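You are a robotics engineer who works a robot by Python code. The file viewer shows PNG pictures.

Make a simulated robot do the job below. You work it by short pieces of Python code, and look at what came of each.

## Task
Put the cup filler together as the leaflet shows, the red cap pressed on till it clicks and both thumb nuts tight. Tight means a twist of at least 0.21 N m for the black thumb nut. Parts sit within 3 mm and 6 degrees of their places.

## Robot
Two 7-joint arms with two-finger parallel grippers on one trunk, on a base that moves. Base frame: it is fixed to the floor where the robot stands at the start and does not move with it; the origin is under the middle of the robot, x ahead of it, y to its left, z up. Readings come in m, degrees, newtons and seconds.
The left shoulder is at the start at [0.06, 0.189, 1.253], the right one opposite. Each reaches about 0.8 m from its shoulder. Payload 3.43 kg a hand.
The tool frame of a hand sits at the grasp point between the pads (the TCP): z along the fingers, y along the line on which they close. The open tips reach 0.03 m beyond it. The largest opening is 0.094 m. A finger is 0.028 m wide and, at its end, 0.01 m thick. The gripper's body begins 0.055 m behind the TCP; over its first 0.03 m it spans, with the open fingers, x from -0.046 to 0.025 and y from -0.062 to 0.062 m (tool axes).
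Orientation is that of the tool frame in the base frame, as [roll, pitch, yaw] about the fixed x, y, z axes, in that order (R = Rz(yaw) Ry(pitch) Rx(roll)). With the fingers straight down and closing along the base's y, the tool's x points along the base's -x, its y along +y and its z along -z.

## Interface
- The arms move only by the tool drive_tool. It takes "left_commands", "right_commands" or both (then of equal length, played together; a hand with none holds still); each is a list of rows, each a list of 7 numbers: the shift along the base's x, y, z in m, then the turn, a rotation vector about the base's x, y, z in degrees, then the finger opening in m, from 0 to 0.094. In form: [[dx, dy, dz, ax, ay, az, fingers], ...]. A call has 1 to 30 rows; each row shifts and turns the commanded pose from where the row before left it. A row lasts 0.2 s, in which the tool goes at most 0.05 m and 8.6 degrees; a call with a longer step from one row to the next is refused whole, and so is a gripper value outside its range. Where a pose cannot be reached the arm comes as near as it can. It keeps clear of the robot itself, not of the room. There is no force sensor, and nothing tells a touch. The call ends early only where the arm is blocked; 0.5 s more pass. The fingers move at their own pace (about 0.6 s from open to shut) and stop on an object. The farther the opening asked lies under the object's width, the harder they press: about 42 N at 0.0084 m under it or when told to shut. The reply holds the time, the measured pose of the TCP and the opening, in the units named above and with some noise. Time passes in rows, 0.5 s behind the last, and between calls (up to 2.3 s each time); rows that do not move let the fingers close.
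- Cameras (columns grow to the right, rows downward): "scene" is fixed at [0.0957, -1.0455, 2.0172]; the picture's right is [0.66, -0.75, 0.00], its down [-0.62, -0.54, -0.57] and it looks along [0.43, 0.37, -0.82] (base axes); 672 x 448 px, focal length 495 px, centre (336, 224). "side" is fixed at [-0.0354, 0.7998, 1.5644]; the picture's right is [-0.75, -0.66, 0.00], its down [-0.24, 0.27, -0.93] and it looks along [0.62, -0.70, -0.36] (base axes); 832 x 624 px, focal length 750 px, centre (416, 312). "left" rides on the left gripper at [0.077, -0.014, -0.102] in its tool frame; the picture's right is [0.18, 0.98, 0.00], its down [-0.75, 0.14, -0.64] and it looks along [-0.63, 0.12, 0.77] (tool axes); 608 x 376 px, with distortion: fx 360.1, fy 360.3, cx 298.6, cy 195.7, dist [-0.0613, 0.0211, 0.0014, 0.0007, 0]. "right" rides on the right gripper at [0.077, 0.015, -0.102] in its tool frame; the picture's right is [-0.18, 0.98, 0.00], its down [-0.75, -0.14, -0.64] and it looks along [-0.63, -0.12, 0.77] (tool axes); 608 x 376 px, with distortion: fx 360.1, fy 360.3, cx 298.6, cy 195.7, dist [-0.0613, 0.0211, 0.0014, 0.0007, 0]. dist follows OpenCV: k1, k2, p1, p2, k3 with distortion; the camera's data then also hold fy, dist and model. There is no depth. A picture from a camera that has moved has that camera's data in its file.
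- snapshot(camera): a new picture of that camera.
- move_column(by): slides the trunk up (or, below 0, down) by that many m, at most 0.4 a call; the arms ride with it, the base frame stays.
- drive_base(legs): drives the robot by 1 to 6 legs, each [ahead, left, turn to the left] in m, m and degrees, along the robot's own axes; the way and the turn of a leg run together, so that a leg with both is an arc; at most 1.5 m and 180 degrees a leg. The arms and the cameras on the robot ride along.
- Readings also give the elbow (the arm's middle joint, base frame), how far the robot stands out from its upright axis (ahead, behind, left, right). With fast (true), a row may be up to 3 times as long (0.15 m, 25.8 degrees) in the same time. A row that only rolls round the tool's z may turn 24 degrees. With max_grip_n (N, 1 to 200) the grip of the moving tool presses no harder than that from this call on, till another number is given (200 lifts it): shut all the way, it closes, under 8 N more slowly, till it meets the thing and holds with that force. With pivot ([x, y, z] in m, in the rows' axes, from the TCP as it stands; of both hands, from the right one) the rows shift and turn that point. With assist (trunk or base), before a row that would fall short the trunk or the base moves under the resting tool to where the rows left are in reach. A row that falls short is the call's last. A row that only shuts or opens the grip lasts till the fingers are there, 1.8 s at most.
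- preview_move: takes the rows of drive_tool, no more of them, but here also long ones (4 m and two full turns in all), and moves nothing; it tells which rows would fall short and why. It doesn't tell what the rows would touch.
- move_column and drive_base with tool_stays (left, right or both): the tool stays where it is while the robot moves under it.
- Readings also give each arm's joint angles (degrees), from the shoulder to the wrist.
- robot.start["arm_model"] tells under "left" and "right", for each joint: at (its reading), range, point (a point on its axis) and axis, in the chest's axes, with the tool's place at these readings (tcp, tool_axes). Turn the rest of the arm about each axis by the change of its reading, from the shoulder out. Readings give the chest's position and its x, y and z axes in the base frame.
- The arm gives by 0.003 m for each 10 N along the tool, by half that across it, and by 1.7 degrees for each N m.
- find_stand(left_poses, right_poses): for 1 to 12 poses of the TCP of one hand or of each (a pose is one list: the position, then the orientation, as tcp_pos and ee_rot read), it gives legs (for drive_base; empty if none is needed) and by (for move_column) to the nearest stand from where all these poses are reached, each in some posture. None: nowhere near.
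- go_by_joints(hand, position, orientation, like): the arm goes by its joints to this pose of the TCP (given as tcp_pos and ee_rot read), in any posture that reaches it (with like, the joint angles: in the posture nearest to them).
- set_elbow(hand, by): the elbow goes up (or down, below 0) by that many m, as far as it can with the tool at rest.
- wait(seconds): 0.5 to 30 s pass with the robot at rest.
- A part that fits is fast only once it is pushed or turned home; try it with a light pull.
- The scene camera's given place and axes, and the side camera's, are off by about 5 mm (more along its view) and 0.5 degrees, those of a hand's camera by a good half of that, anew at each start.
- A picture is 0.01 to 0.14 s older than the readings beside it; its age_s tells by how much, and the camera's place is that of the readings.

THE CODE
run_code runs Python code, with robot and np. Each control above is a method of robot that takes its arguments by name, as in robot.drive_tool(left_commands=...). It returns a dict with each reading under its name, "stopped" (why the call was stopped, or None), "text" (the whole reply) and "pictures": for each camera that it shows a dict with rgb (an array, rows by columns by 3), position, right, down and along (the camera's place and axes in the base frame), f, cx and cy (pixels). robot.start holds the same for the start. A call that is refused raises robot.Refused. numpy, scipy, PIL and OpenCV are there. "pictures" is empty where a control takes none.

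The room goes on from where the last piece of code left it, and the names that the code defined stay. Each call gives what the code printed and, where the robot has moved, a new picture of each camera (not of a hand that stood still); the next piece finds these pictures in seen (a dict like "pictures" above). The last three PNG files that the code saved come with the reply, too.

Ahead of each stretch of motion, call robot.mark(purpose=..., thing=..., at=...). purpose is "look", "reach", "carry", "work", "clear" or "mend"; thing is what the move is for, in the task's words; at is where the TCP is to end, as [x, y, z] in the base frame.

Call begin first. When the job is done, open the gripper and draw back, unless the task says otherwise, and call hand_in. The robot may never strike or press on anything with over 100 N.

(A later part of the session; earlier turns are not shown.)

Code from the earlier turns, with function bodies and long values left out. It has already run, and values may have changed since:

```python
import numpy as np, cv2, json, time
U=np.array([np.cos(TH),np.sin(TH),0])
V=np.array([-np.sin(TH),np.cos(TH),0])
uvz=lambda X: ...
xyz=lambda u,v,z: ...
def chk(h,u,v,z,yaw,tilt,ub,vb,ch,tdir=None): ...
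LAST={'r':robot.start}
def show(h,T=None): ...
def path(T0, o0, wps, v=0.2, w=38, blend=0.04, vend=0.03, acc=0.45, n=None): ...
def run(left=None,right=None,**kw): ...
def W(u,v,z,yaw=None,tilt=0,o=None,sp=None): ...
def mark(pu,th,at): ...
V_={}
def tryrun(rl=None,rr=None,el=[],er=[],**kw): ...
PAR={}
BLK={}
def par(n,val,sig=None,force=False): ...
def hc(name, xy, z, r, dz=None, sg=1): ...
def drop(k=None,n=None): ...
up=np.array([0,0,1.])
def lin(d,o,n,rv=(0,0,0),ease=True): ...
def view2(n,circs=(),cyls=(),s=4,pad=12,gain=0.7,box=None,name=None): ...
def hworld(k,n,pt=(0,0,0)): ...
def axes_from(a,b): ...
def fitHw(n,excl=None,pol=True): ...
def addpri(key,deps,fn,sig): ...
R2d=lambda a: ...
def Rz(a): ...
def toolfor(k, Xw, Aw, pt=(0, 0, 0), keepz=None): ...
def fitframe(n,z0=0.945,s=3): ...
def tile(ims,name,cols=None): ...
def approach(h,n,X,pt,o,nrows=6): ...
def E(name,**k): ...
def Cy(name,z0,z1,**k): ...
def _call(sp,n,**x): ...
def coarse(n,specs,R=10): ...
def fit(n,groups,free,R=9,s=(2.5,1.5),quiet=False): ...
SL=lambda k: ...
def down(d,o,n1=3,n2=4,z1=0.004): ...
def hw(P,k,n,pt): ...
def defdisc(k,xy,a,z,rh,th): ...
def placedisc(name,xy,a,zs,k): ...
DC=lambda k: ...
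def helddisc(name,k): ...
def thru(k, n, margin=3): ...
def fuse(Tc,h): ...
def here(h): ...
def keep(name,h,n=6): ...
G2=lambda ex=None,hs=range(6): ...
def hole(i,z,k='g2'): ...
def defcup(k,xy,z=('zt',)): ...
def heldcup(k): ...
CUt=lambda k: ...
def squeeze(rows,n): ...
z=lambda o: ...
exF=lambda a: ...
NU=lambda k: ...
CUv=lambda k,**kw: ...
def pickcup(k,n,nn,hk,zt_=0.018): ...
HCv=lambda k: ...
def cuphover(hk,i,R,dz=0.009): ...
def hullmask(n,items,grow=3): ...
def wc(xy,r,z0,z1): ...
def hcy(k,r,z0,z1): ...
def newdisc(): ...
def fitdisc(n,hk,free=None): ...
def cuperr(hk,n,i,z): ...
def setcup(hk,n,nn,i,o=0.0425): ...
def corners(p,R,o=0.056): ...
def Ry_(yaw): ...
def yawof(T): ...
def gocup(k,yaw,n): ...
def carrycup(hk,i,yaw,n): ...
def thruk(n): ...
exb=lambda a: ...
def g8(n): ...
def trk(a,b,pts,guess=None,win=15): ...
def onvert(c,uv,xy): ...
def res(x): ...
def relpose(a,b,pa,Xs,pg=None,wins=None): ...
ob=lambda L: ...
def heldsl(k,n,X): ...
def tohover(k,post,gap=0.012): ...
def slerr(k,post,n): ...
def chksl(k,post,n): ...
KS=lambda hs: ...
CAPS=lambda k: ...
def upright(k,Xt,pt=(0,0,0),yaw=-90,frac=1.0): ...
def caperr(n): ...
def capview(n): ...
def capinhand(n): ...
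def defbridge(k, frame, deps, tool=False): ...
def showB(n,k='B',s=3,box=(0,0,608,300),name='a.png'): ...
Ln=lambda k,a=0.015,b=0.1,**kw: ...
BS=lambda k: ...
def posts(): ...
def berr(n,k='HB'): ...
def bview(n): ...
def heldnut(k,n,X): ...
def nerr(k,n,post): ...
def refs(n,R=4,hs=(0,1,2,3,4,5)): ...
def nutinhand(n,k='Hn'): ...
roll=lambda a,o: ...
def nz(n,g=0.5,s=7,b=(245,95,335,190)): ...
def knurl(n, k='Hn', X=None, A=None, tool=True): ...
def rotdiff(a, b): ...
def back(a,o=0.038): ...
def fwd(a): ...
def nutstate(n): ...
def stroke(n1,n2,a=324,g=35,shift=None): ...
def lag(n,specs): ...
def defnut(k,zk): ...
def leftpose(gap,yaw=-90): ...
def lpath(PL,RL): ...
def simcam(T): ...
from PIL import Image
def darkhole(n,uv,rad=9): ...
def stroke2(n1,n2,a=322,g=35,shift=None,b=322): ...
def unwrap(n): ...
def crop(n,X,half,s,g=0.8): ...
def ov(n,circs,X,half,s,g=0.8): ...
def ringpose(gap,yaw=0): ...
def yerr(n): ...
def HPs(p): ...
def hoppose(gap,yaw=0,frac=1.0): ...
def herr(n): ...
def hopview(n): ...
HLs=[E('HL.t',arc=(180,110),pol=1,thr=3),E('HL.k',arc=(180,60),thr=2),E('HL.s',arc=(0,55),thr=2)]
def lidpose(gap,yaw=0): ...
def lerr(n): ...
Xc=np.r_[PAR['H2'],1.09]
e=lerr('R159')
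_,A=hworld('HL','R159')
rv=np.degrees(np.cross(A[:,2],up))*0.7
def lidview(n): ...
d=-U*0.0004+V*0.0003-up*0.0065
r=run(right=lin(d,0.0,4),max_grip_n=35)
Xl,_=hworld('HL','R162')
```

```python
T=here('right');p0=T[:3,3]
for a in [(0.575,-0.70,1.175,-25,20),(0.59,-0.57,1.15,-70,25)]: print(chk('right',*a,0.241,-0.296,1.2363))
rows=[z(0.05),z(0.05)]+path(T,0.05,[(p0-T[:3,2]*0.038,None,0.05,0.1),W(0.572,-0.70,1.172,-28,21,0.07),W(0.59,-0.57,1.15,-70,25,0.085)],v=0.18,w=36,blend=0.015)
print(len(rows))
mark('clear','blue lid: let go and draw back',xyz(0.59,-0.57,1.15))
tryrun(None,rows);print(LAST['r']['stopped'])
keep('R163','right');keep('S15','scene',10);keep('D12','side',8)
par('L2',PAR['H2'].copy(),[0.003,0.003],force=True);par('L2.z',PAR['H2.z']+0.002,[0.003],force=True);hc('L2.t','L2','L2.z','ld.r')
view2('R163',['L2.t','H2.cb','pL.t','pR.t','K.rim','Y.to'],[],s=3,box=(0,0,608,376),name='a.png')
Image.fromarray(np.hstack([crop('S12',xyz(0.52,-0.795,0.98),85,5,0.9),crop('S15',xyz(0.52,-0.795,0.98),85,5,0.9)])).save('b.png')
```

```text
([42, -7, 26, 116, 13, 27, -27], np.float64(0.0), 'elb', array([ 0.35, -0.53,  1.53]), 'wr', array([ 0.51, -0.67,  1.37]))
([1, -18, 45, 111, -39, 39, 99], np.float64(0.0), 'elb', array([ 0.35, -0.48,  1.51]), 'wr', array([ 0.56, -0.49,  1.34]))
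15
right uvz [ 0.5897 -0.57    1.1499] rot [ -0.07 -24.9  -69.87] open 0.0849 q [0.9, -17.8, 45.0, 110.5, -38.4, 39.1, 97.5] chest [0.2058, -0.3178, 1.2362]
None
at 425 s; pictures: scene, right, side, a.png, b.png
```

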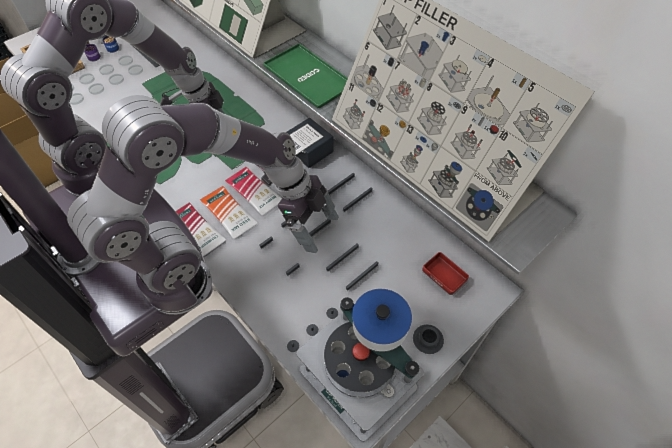

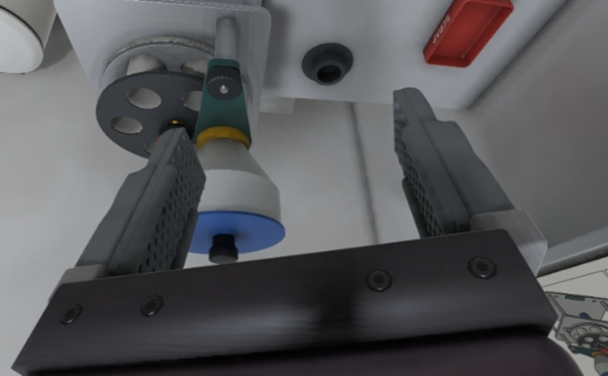

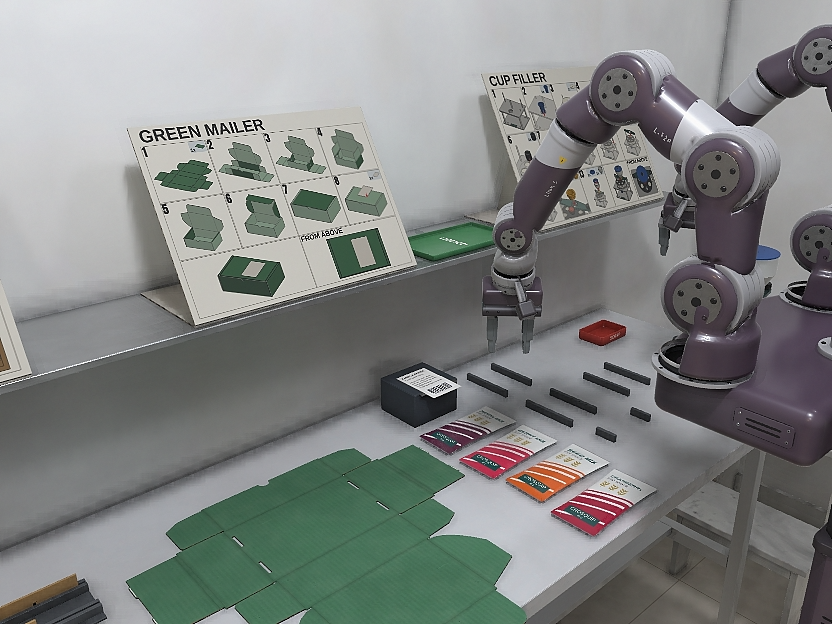

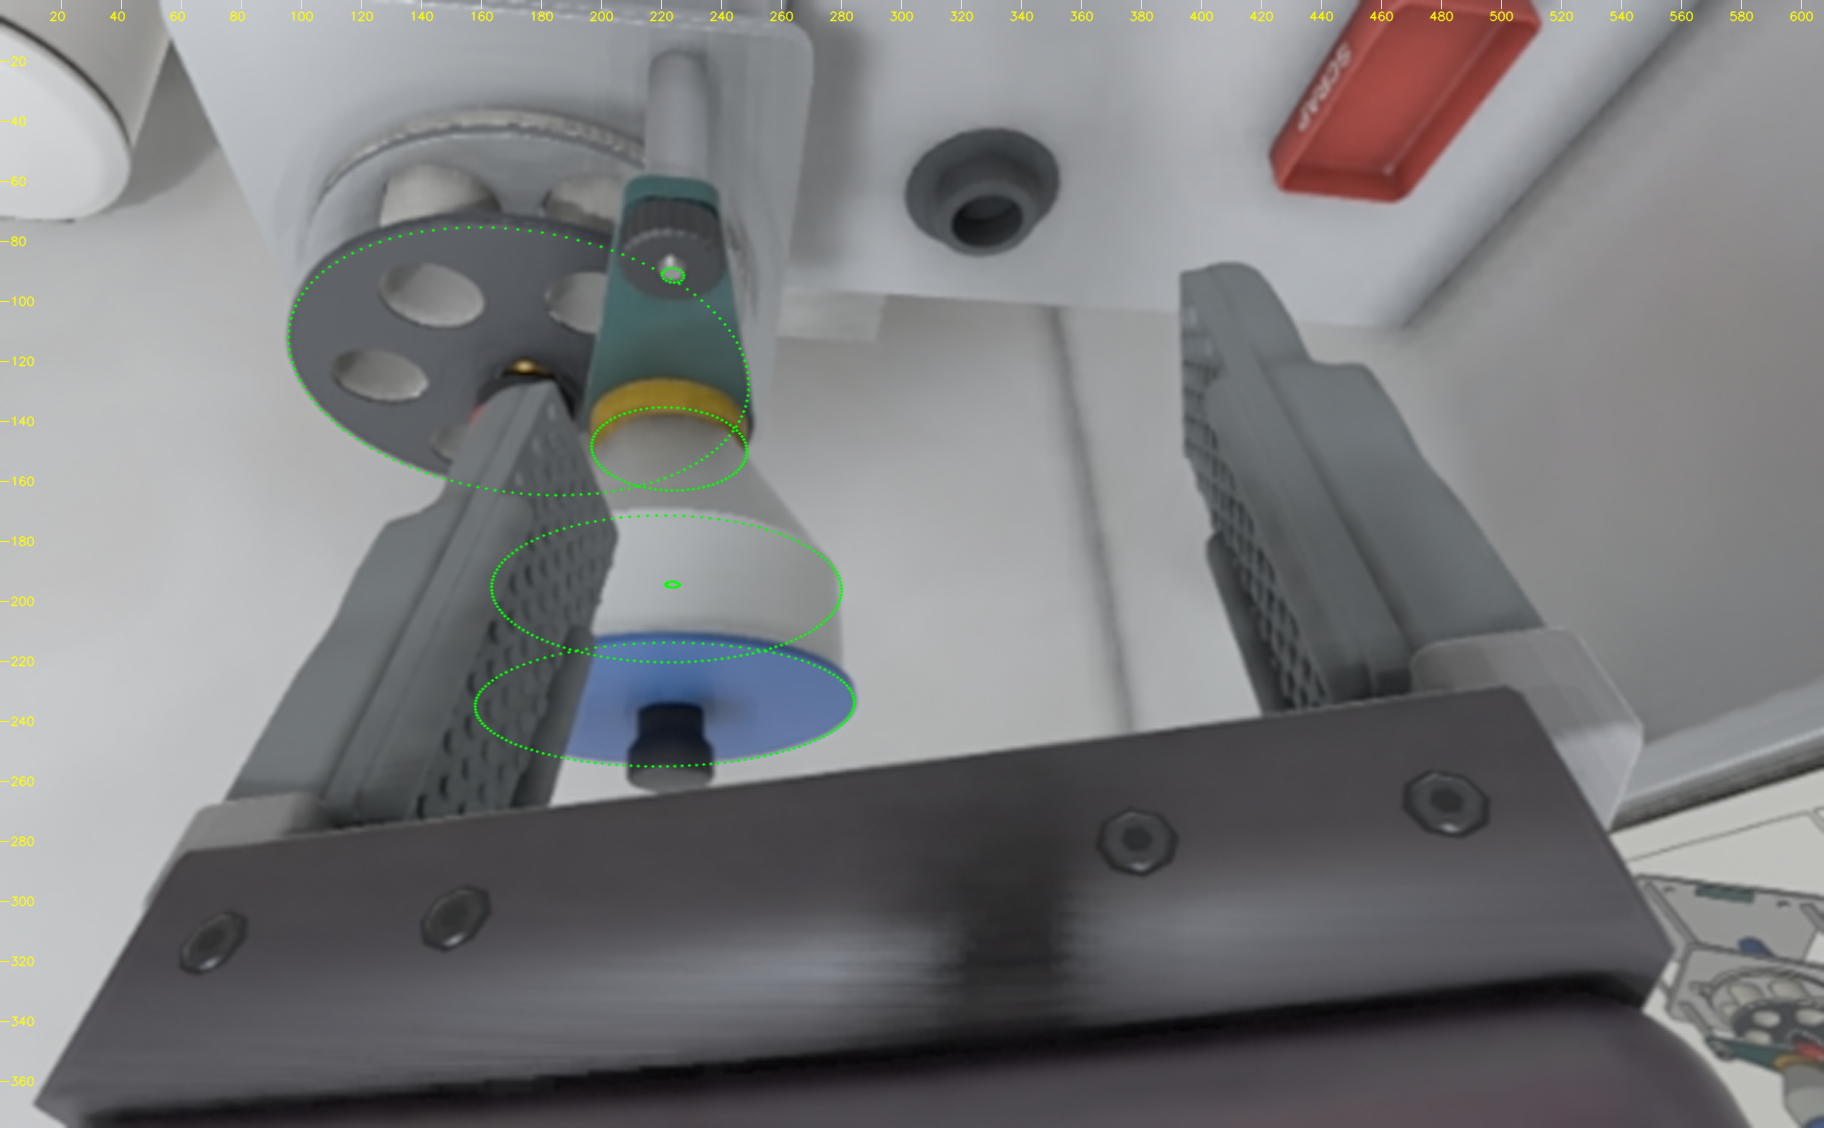

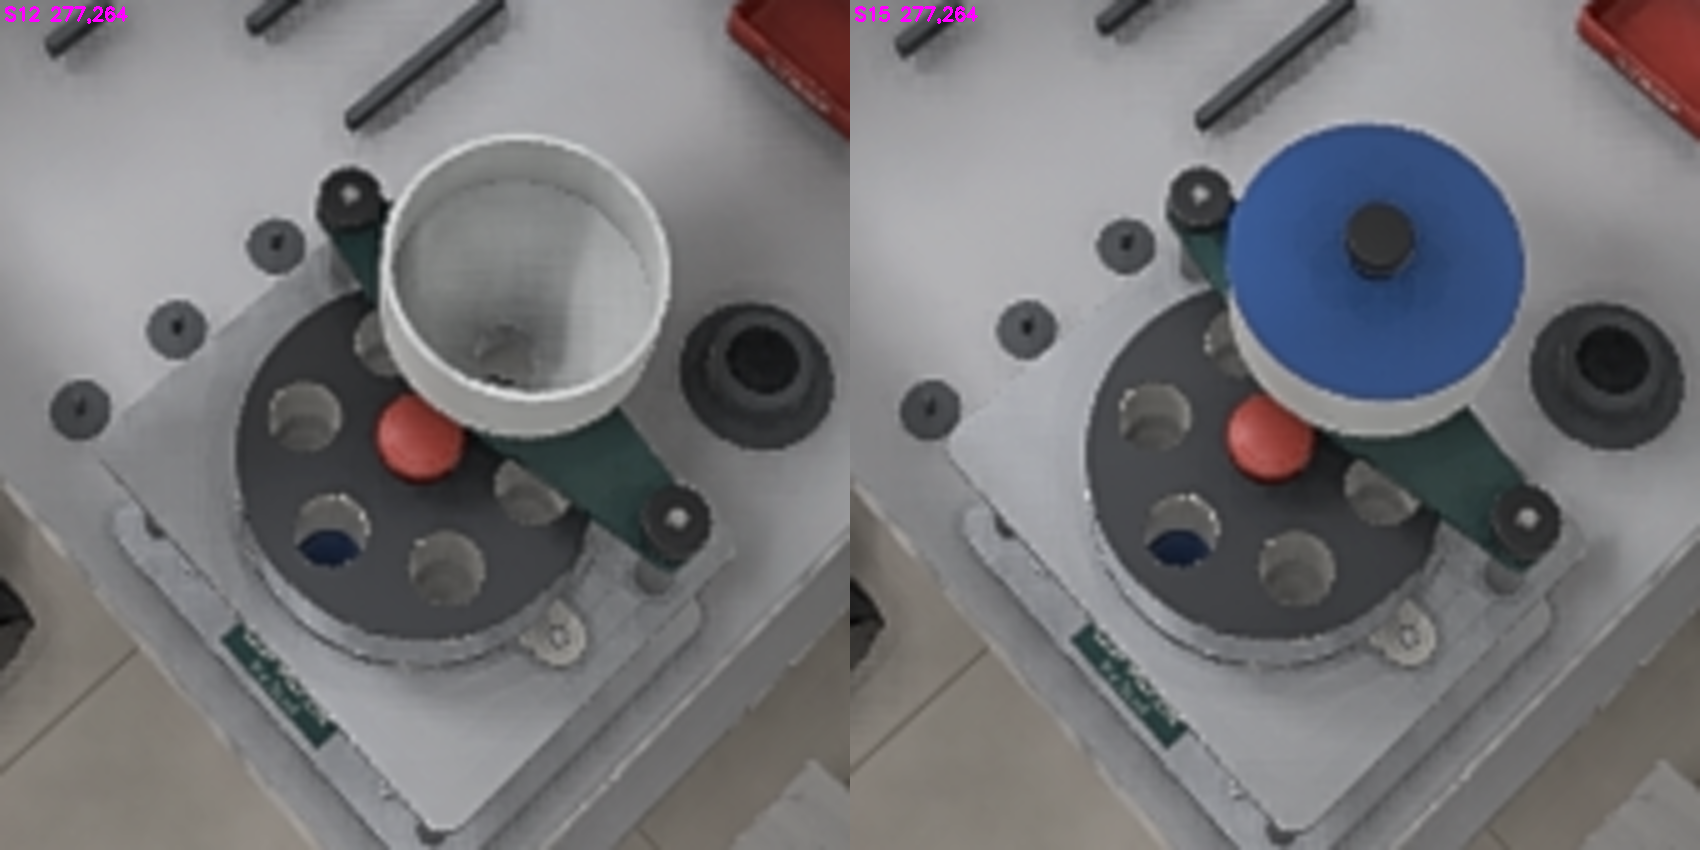

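```python
fit('R163',[[E('pL.t',thr=4,pol=-1),E('K.rim',arc=(180,100),pol=1),E('Y.to',arc=(0,50),thr=2)]],['vd.R163'],R=3)
fit('R163',[[E('L2.t',arc=(180,100),pol=1,thr=3)]],['L2','L2.z'],R=2)
print('lid',uvz(np.r_[PAR['L2'],PAR['L2.z']]),'rim',uvz(np.r_[PAR['H2'],PAR['H2.z']]))
a=np.clip(robot.start['pictures']['scene']['rgb'],0,255).astype(np.uint8);b=np.clip(V_['S15']['rgb'],0,255).astype(np.uint8)
Image.fromarray(np.vstack([cv2.resize(x,None,fx=2,fy=2,interpolation=cv2.INTER_CUBIC) for x in(a,b)])).save('a.png')
c=np.clip(robot.start['pictures']['side']['rgb'],0,255).astype(np.uint8);d_=np.clip(V_['D12']['rgb'],0,255).astype(np.uint8)
Image.fromarray(np.hstack([c,d_])).save('b.png')
src=np.float32([[383,-3],[592,87],[489,241],[331,121]]);M=cv2.getPerspectiveTransform(src,np.float32([[0,0],[1500,0],[1500,1100],[0,1100]]))
Image.fromarray(cv2.warpPerspective(b,M,(1500,1100),flags=cv2.INTER_CUBIC)).save('c.png')
print(LAST['r']['left_opening'],LAST['r']['right_opening'])
```

```text
R163 [[0.0, -0.5]] {'pL.t': (13, 0.14), 'K.rim': (36, 0.32), 'Y.to': (11, 0.26)}
R163 [[0.5, 0.5]] {'L2.t': (53, 0.18)}
lid [ 0.5654 -0.7956  1.0937] rim [ 0.5646 -0.7957  1.0914]
0.0464 0.0849
at 425 s; pictures: a.png, b.png, c.png
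```

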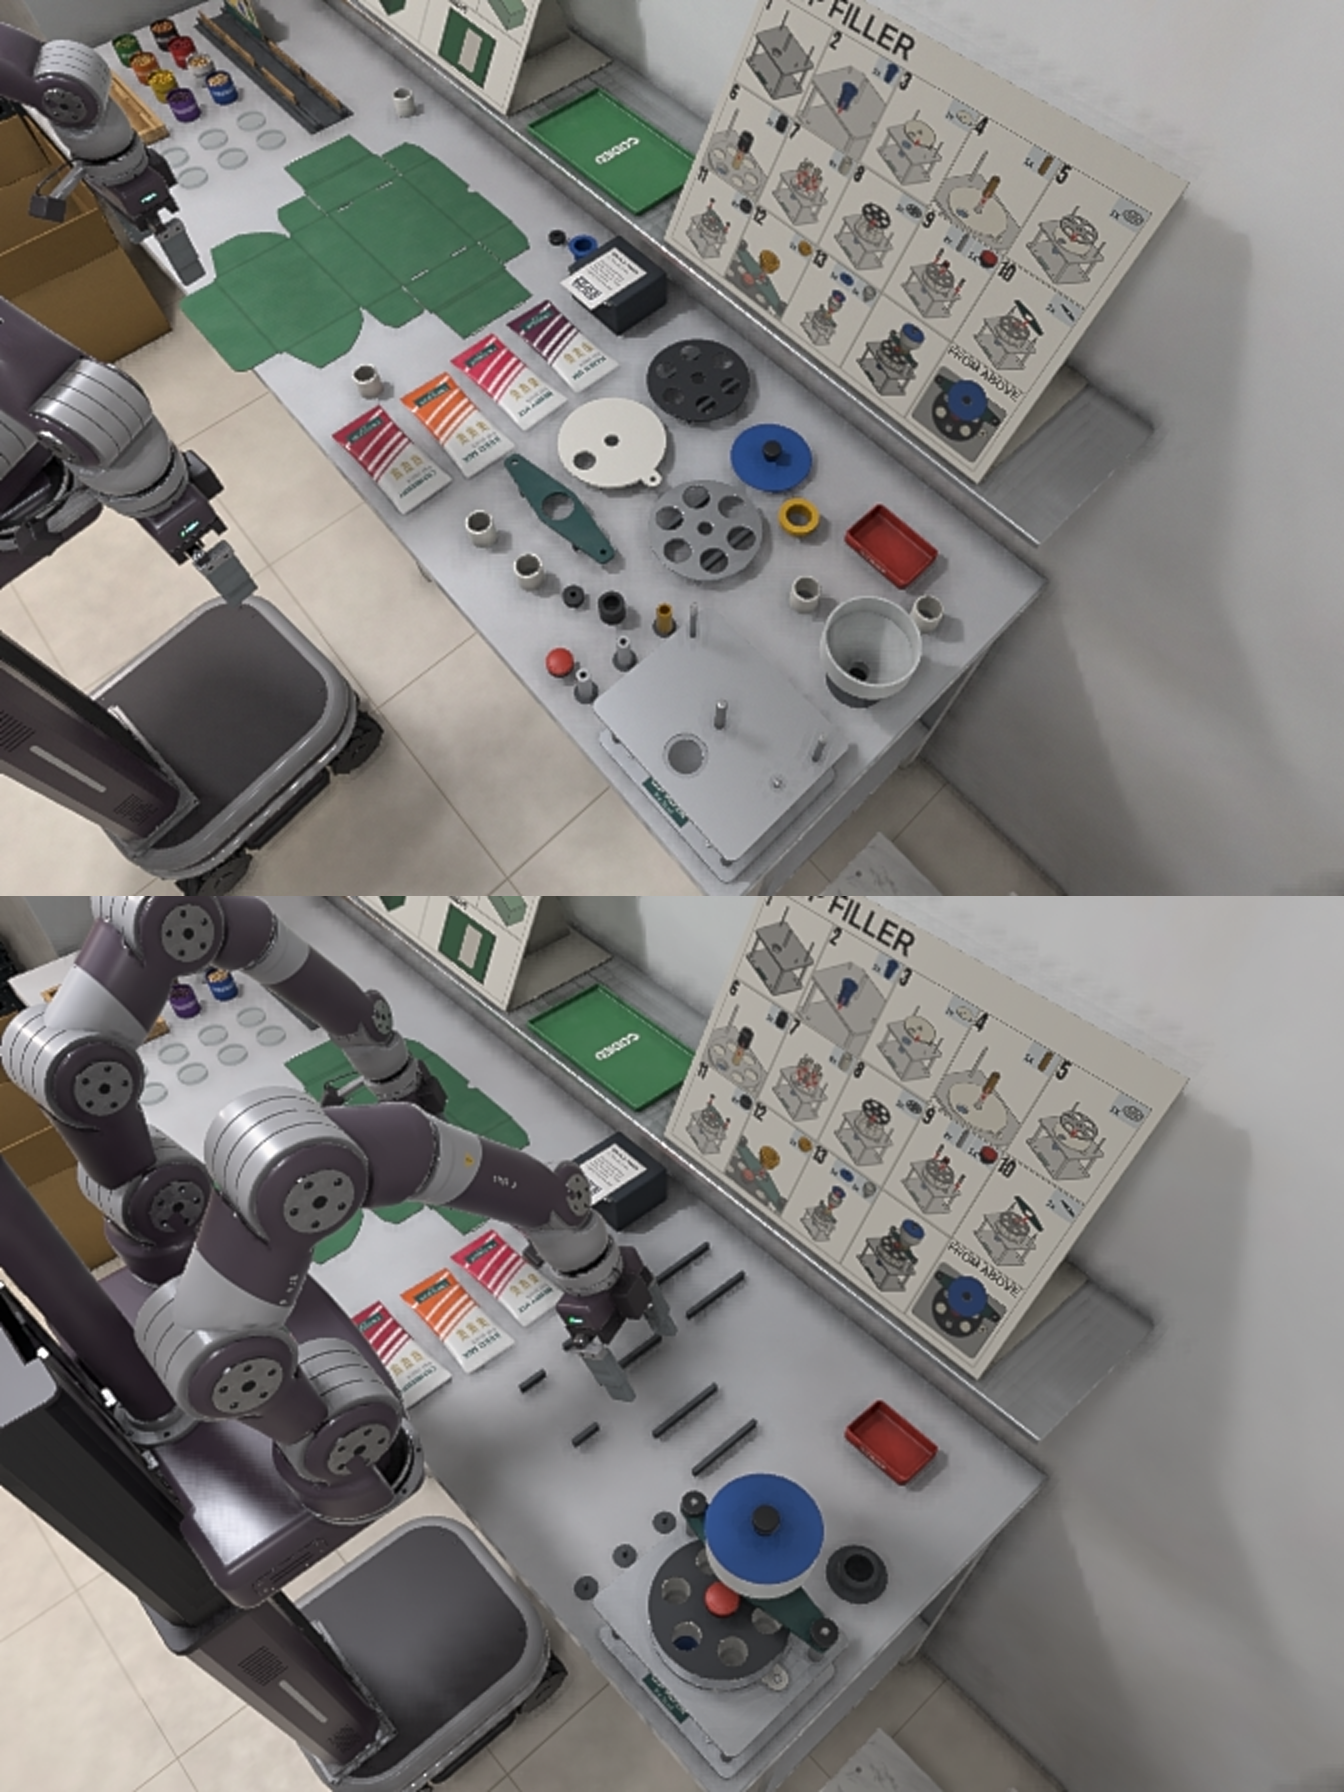

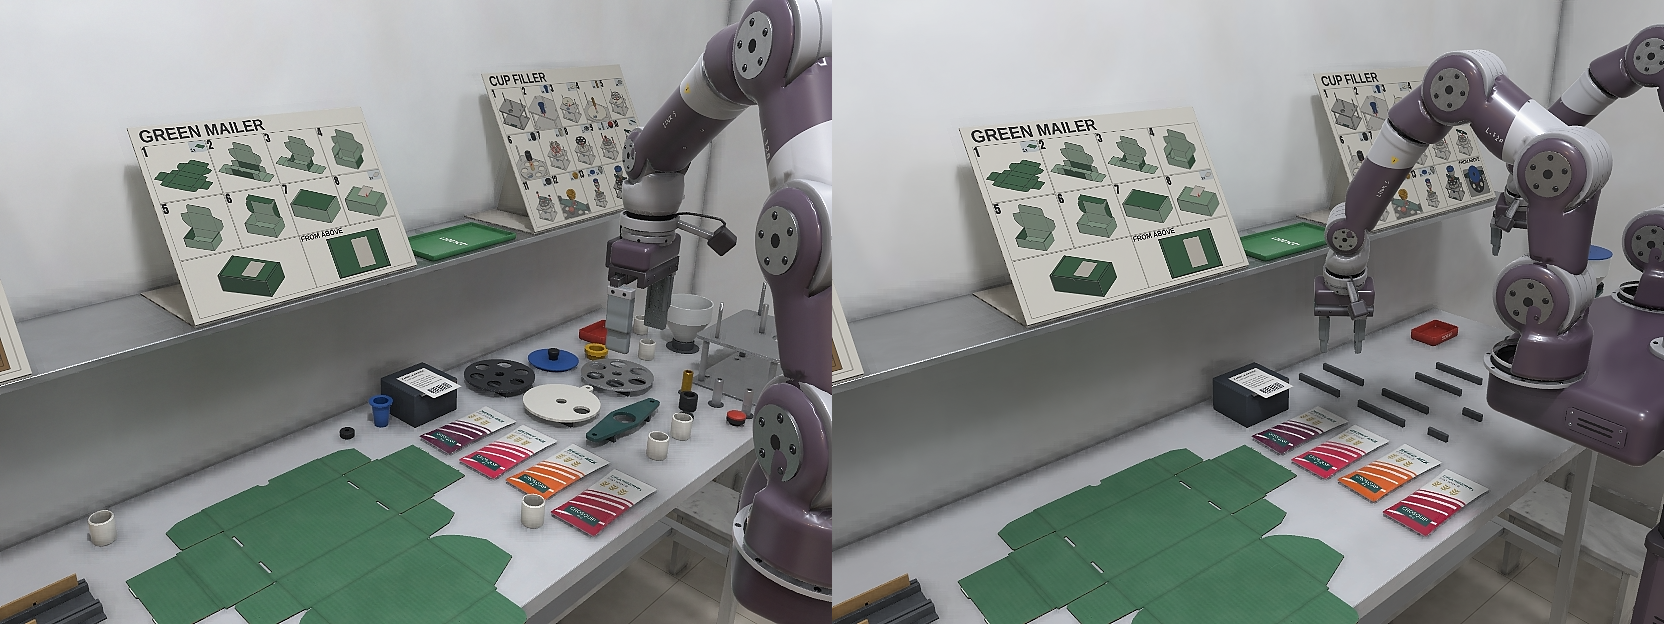

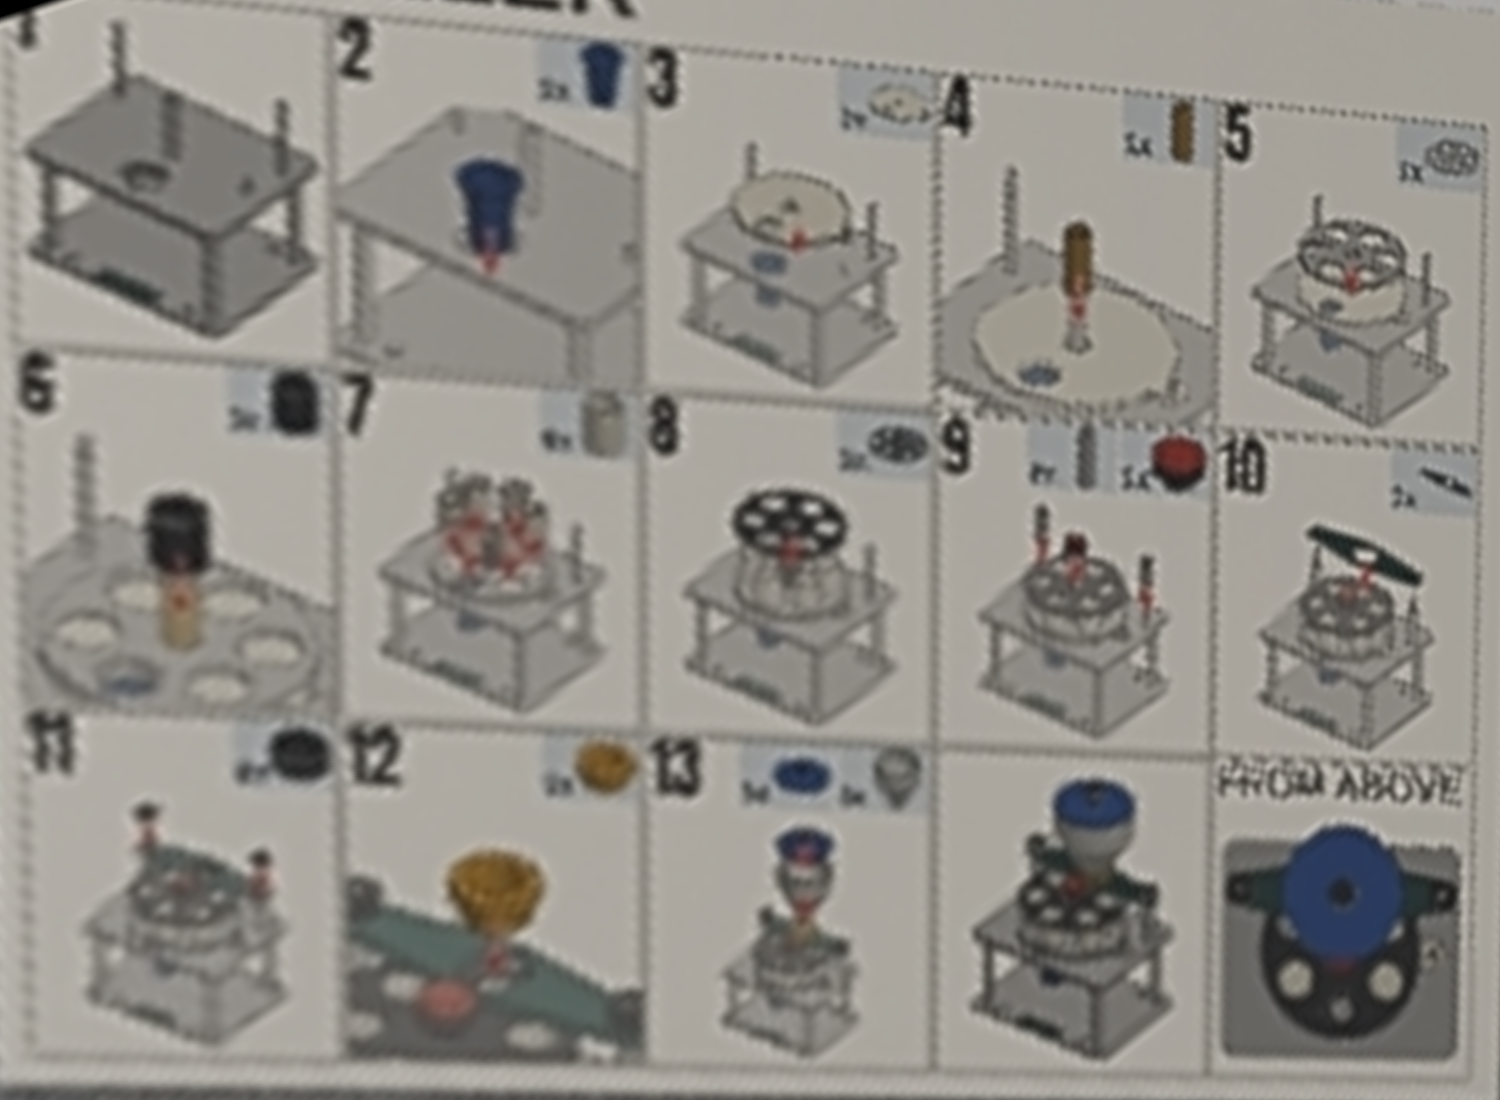

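Request:
hand_in()

```text
Handed in.
```

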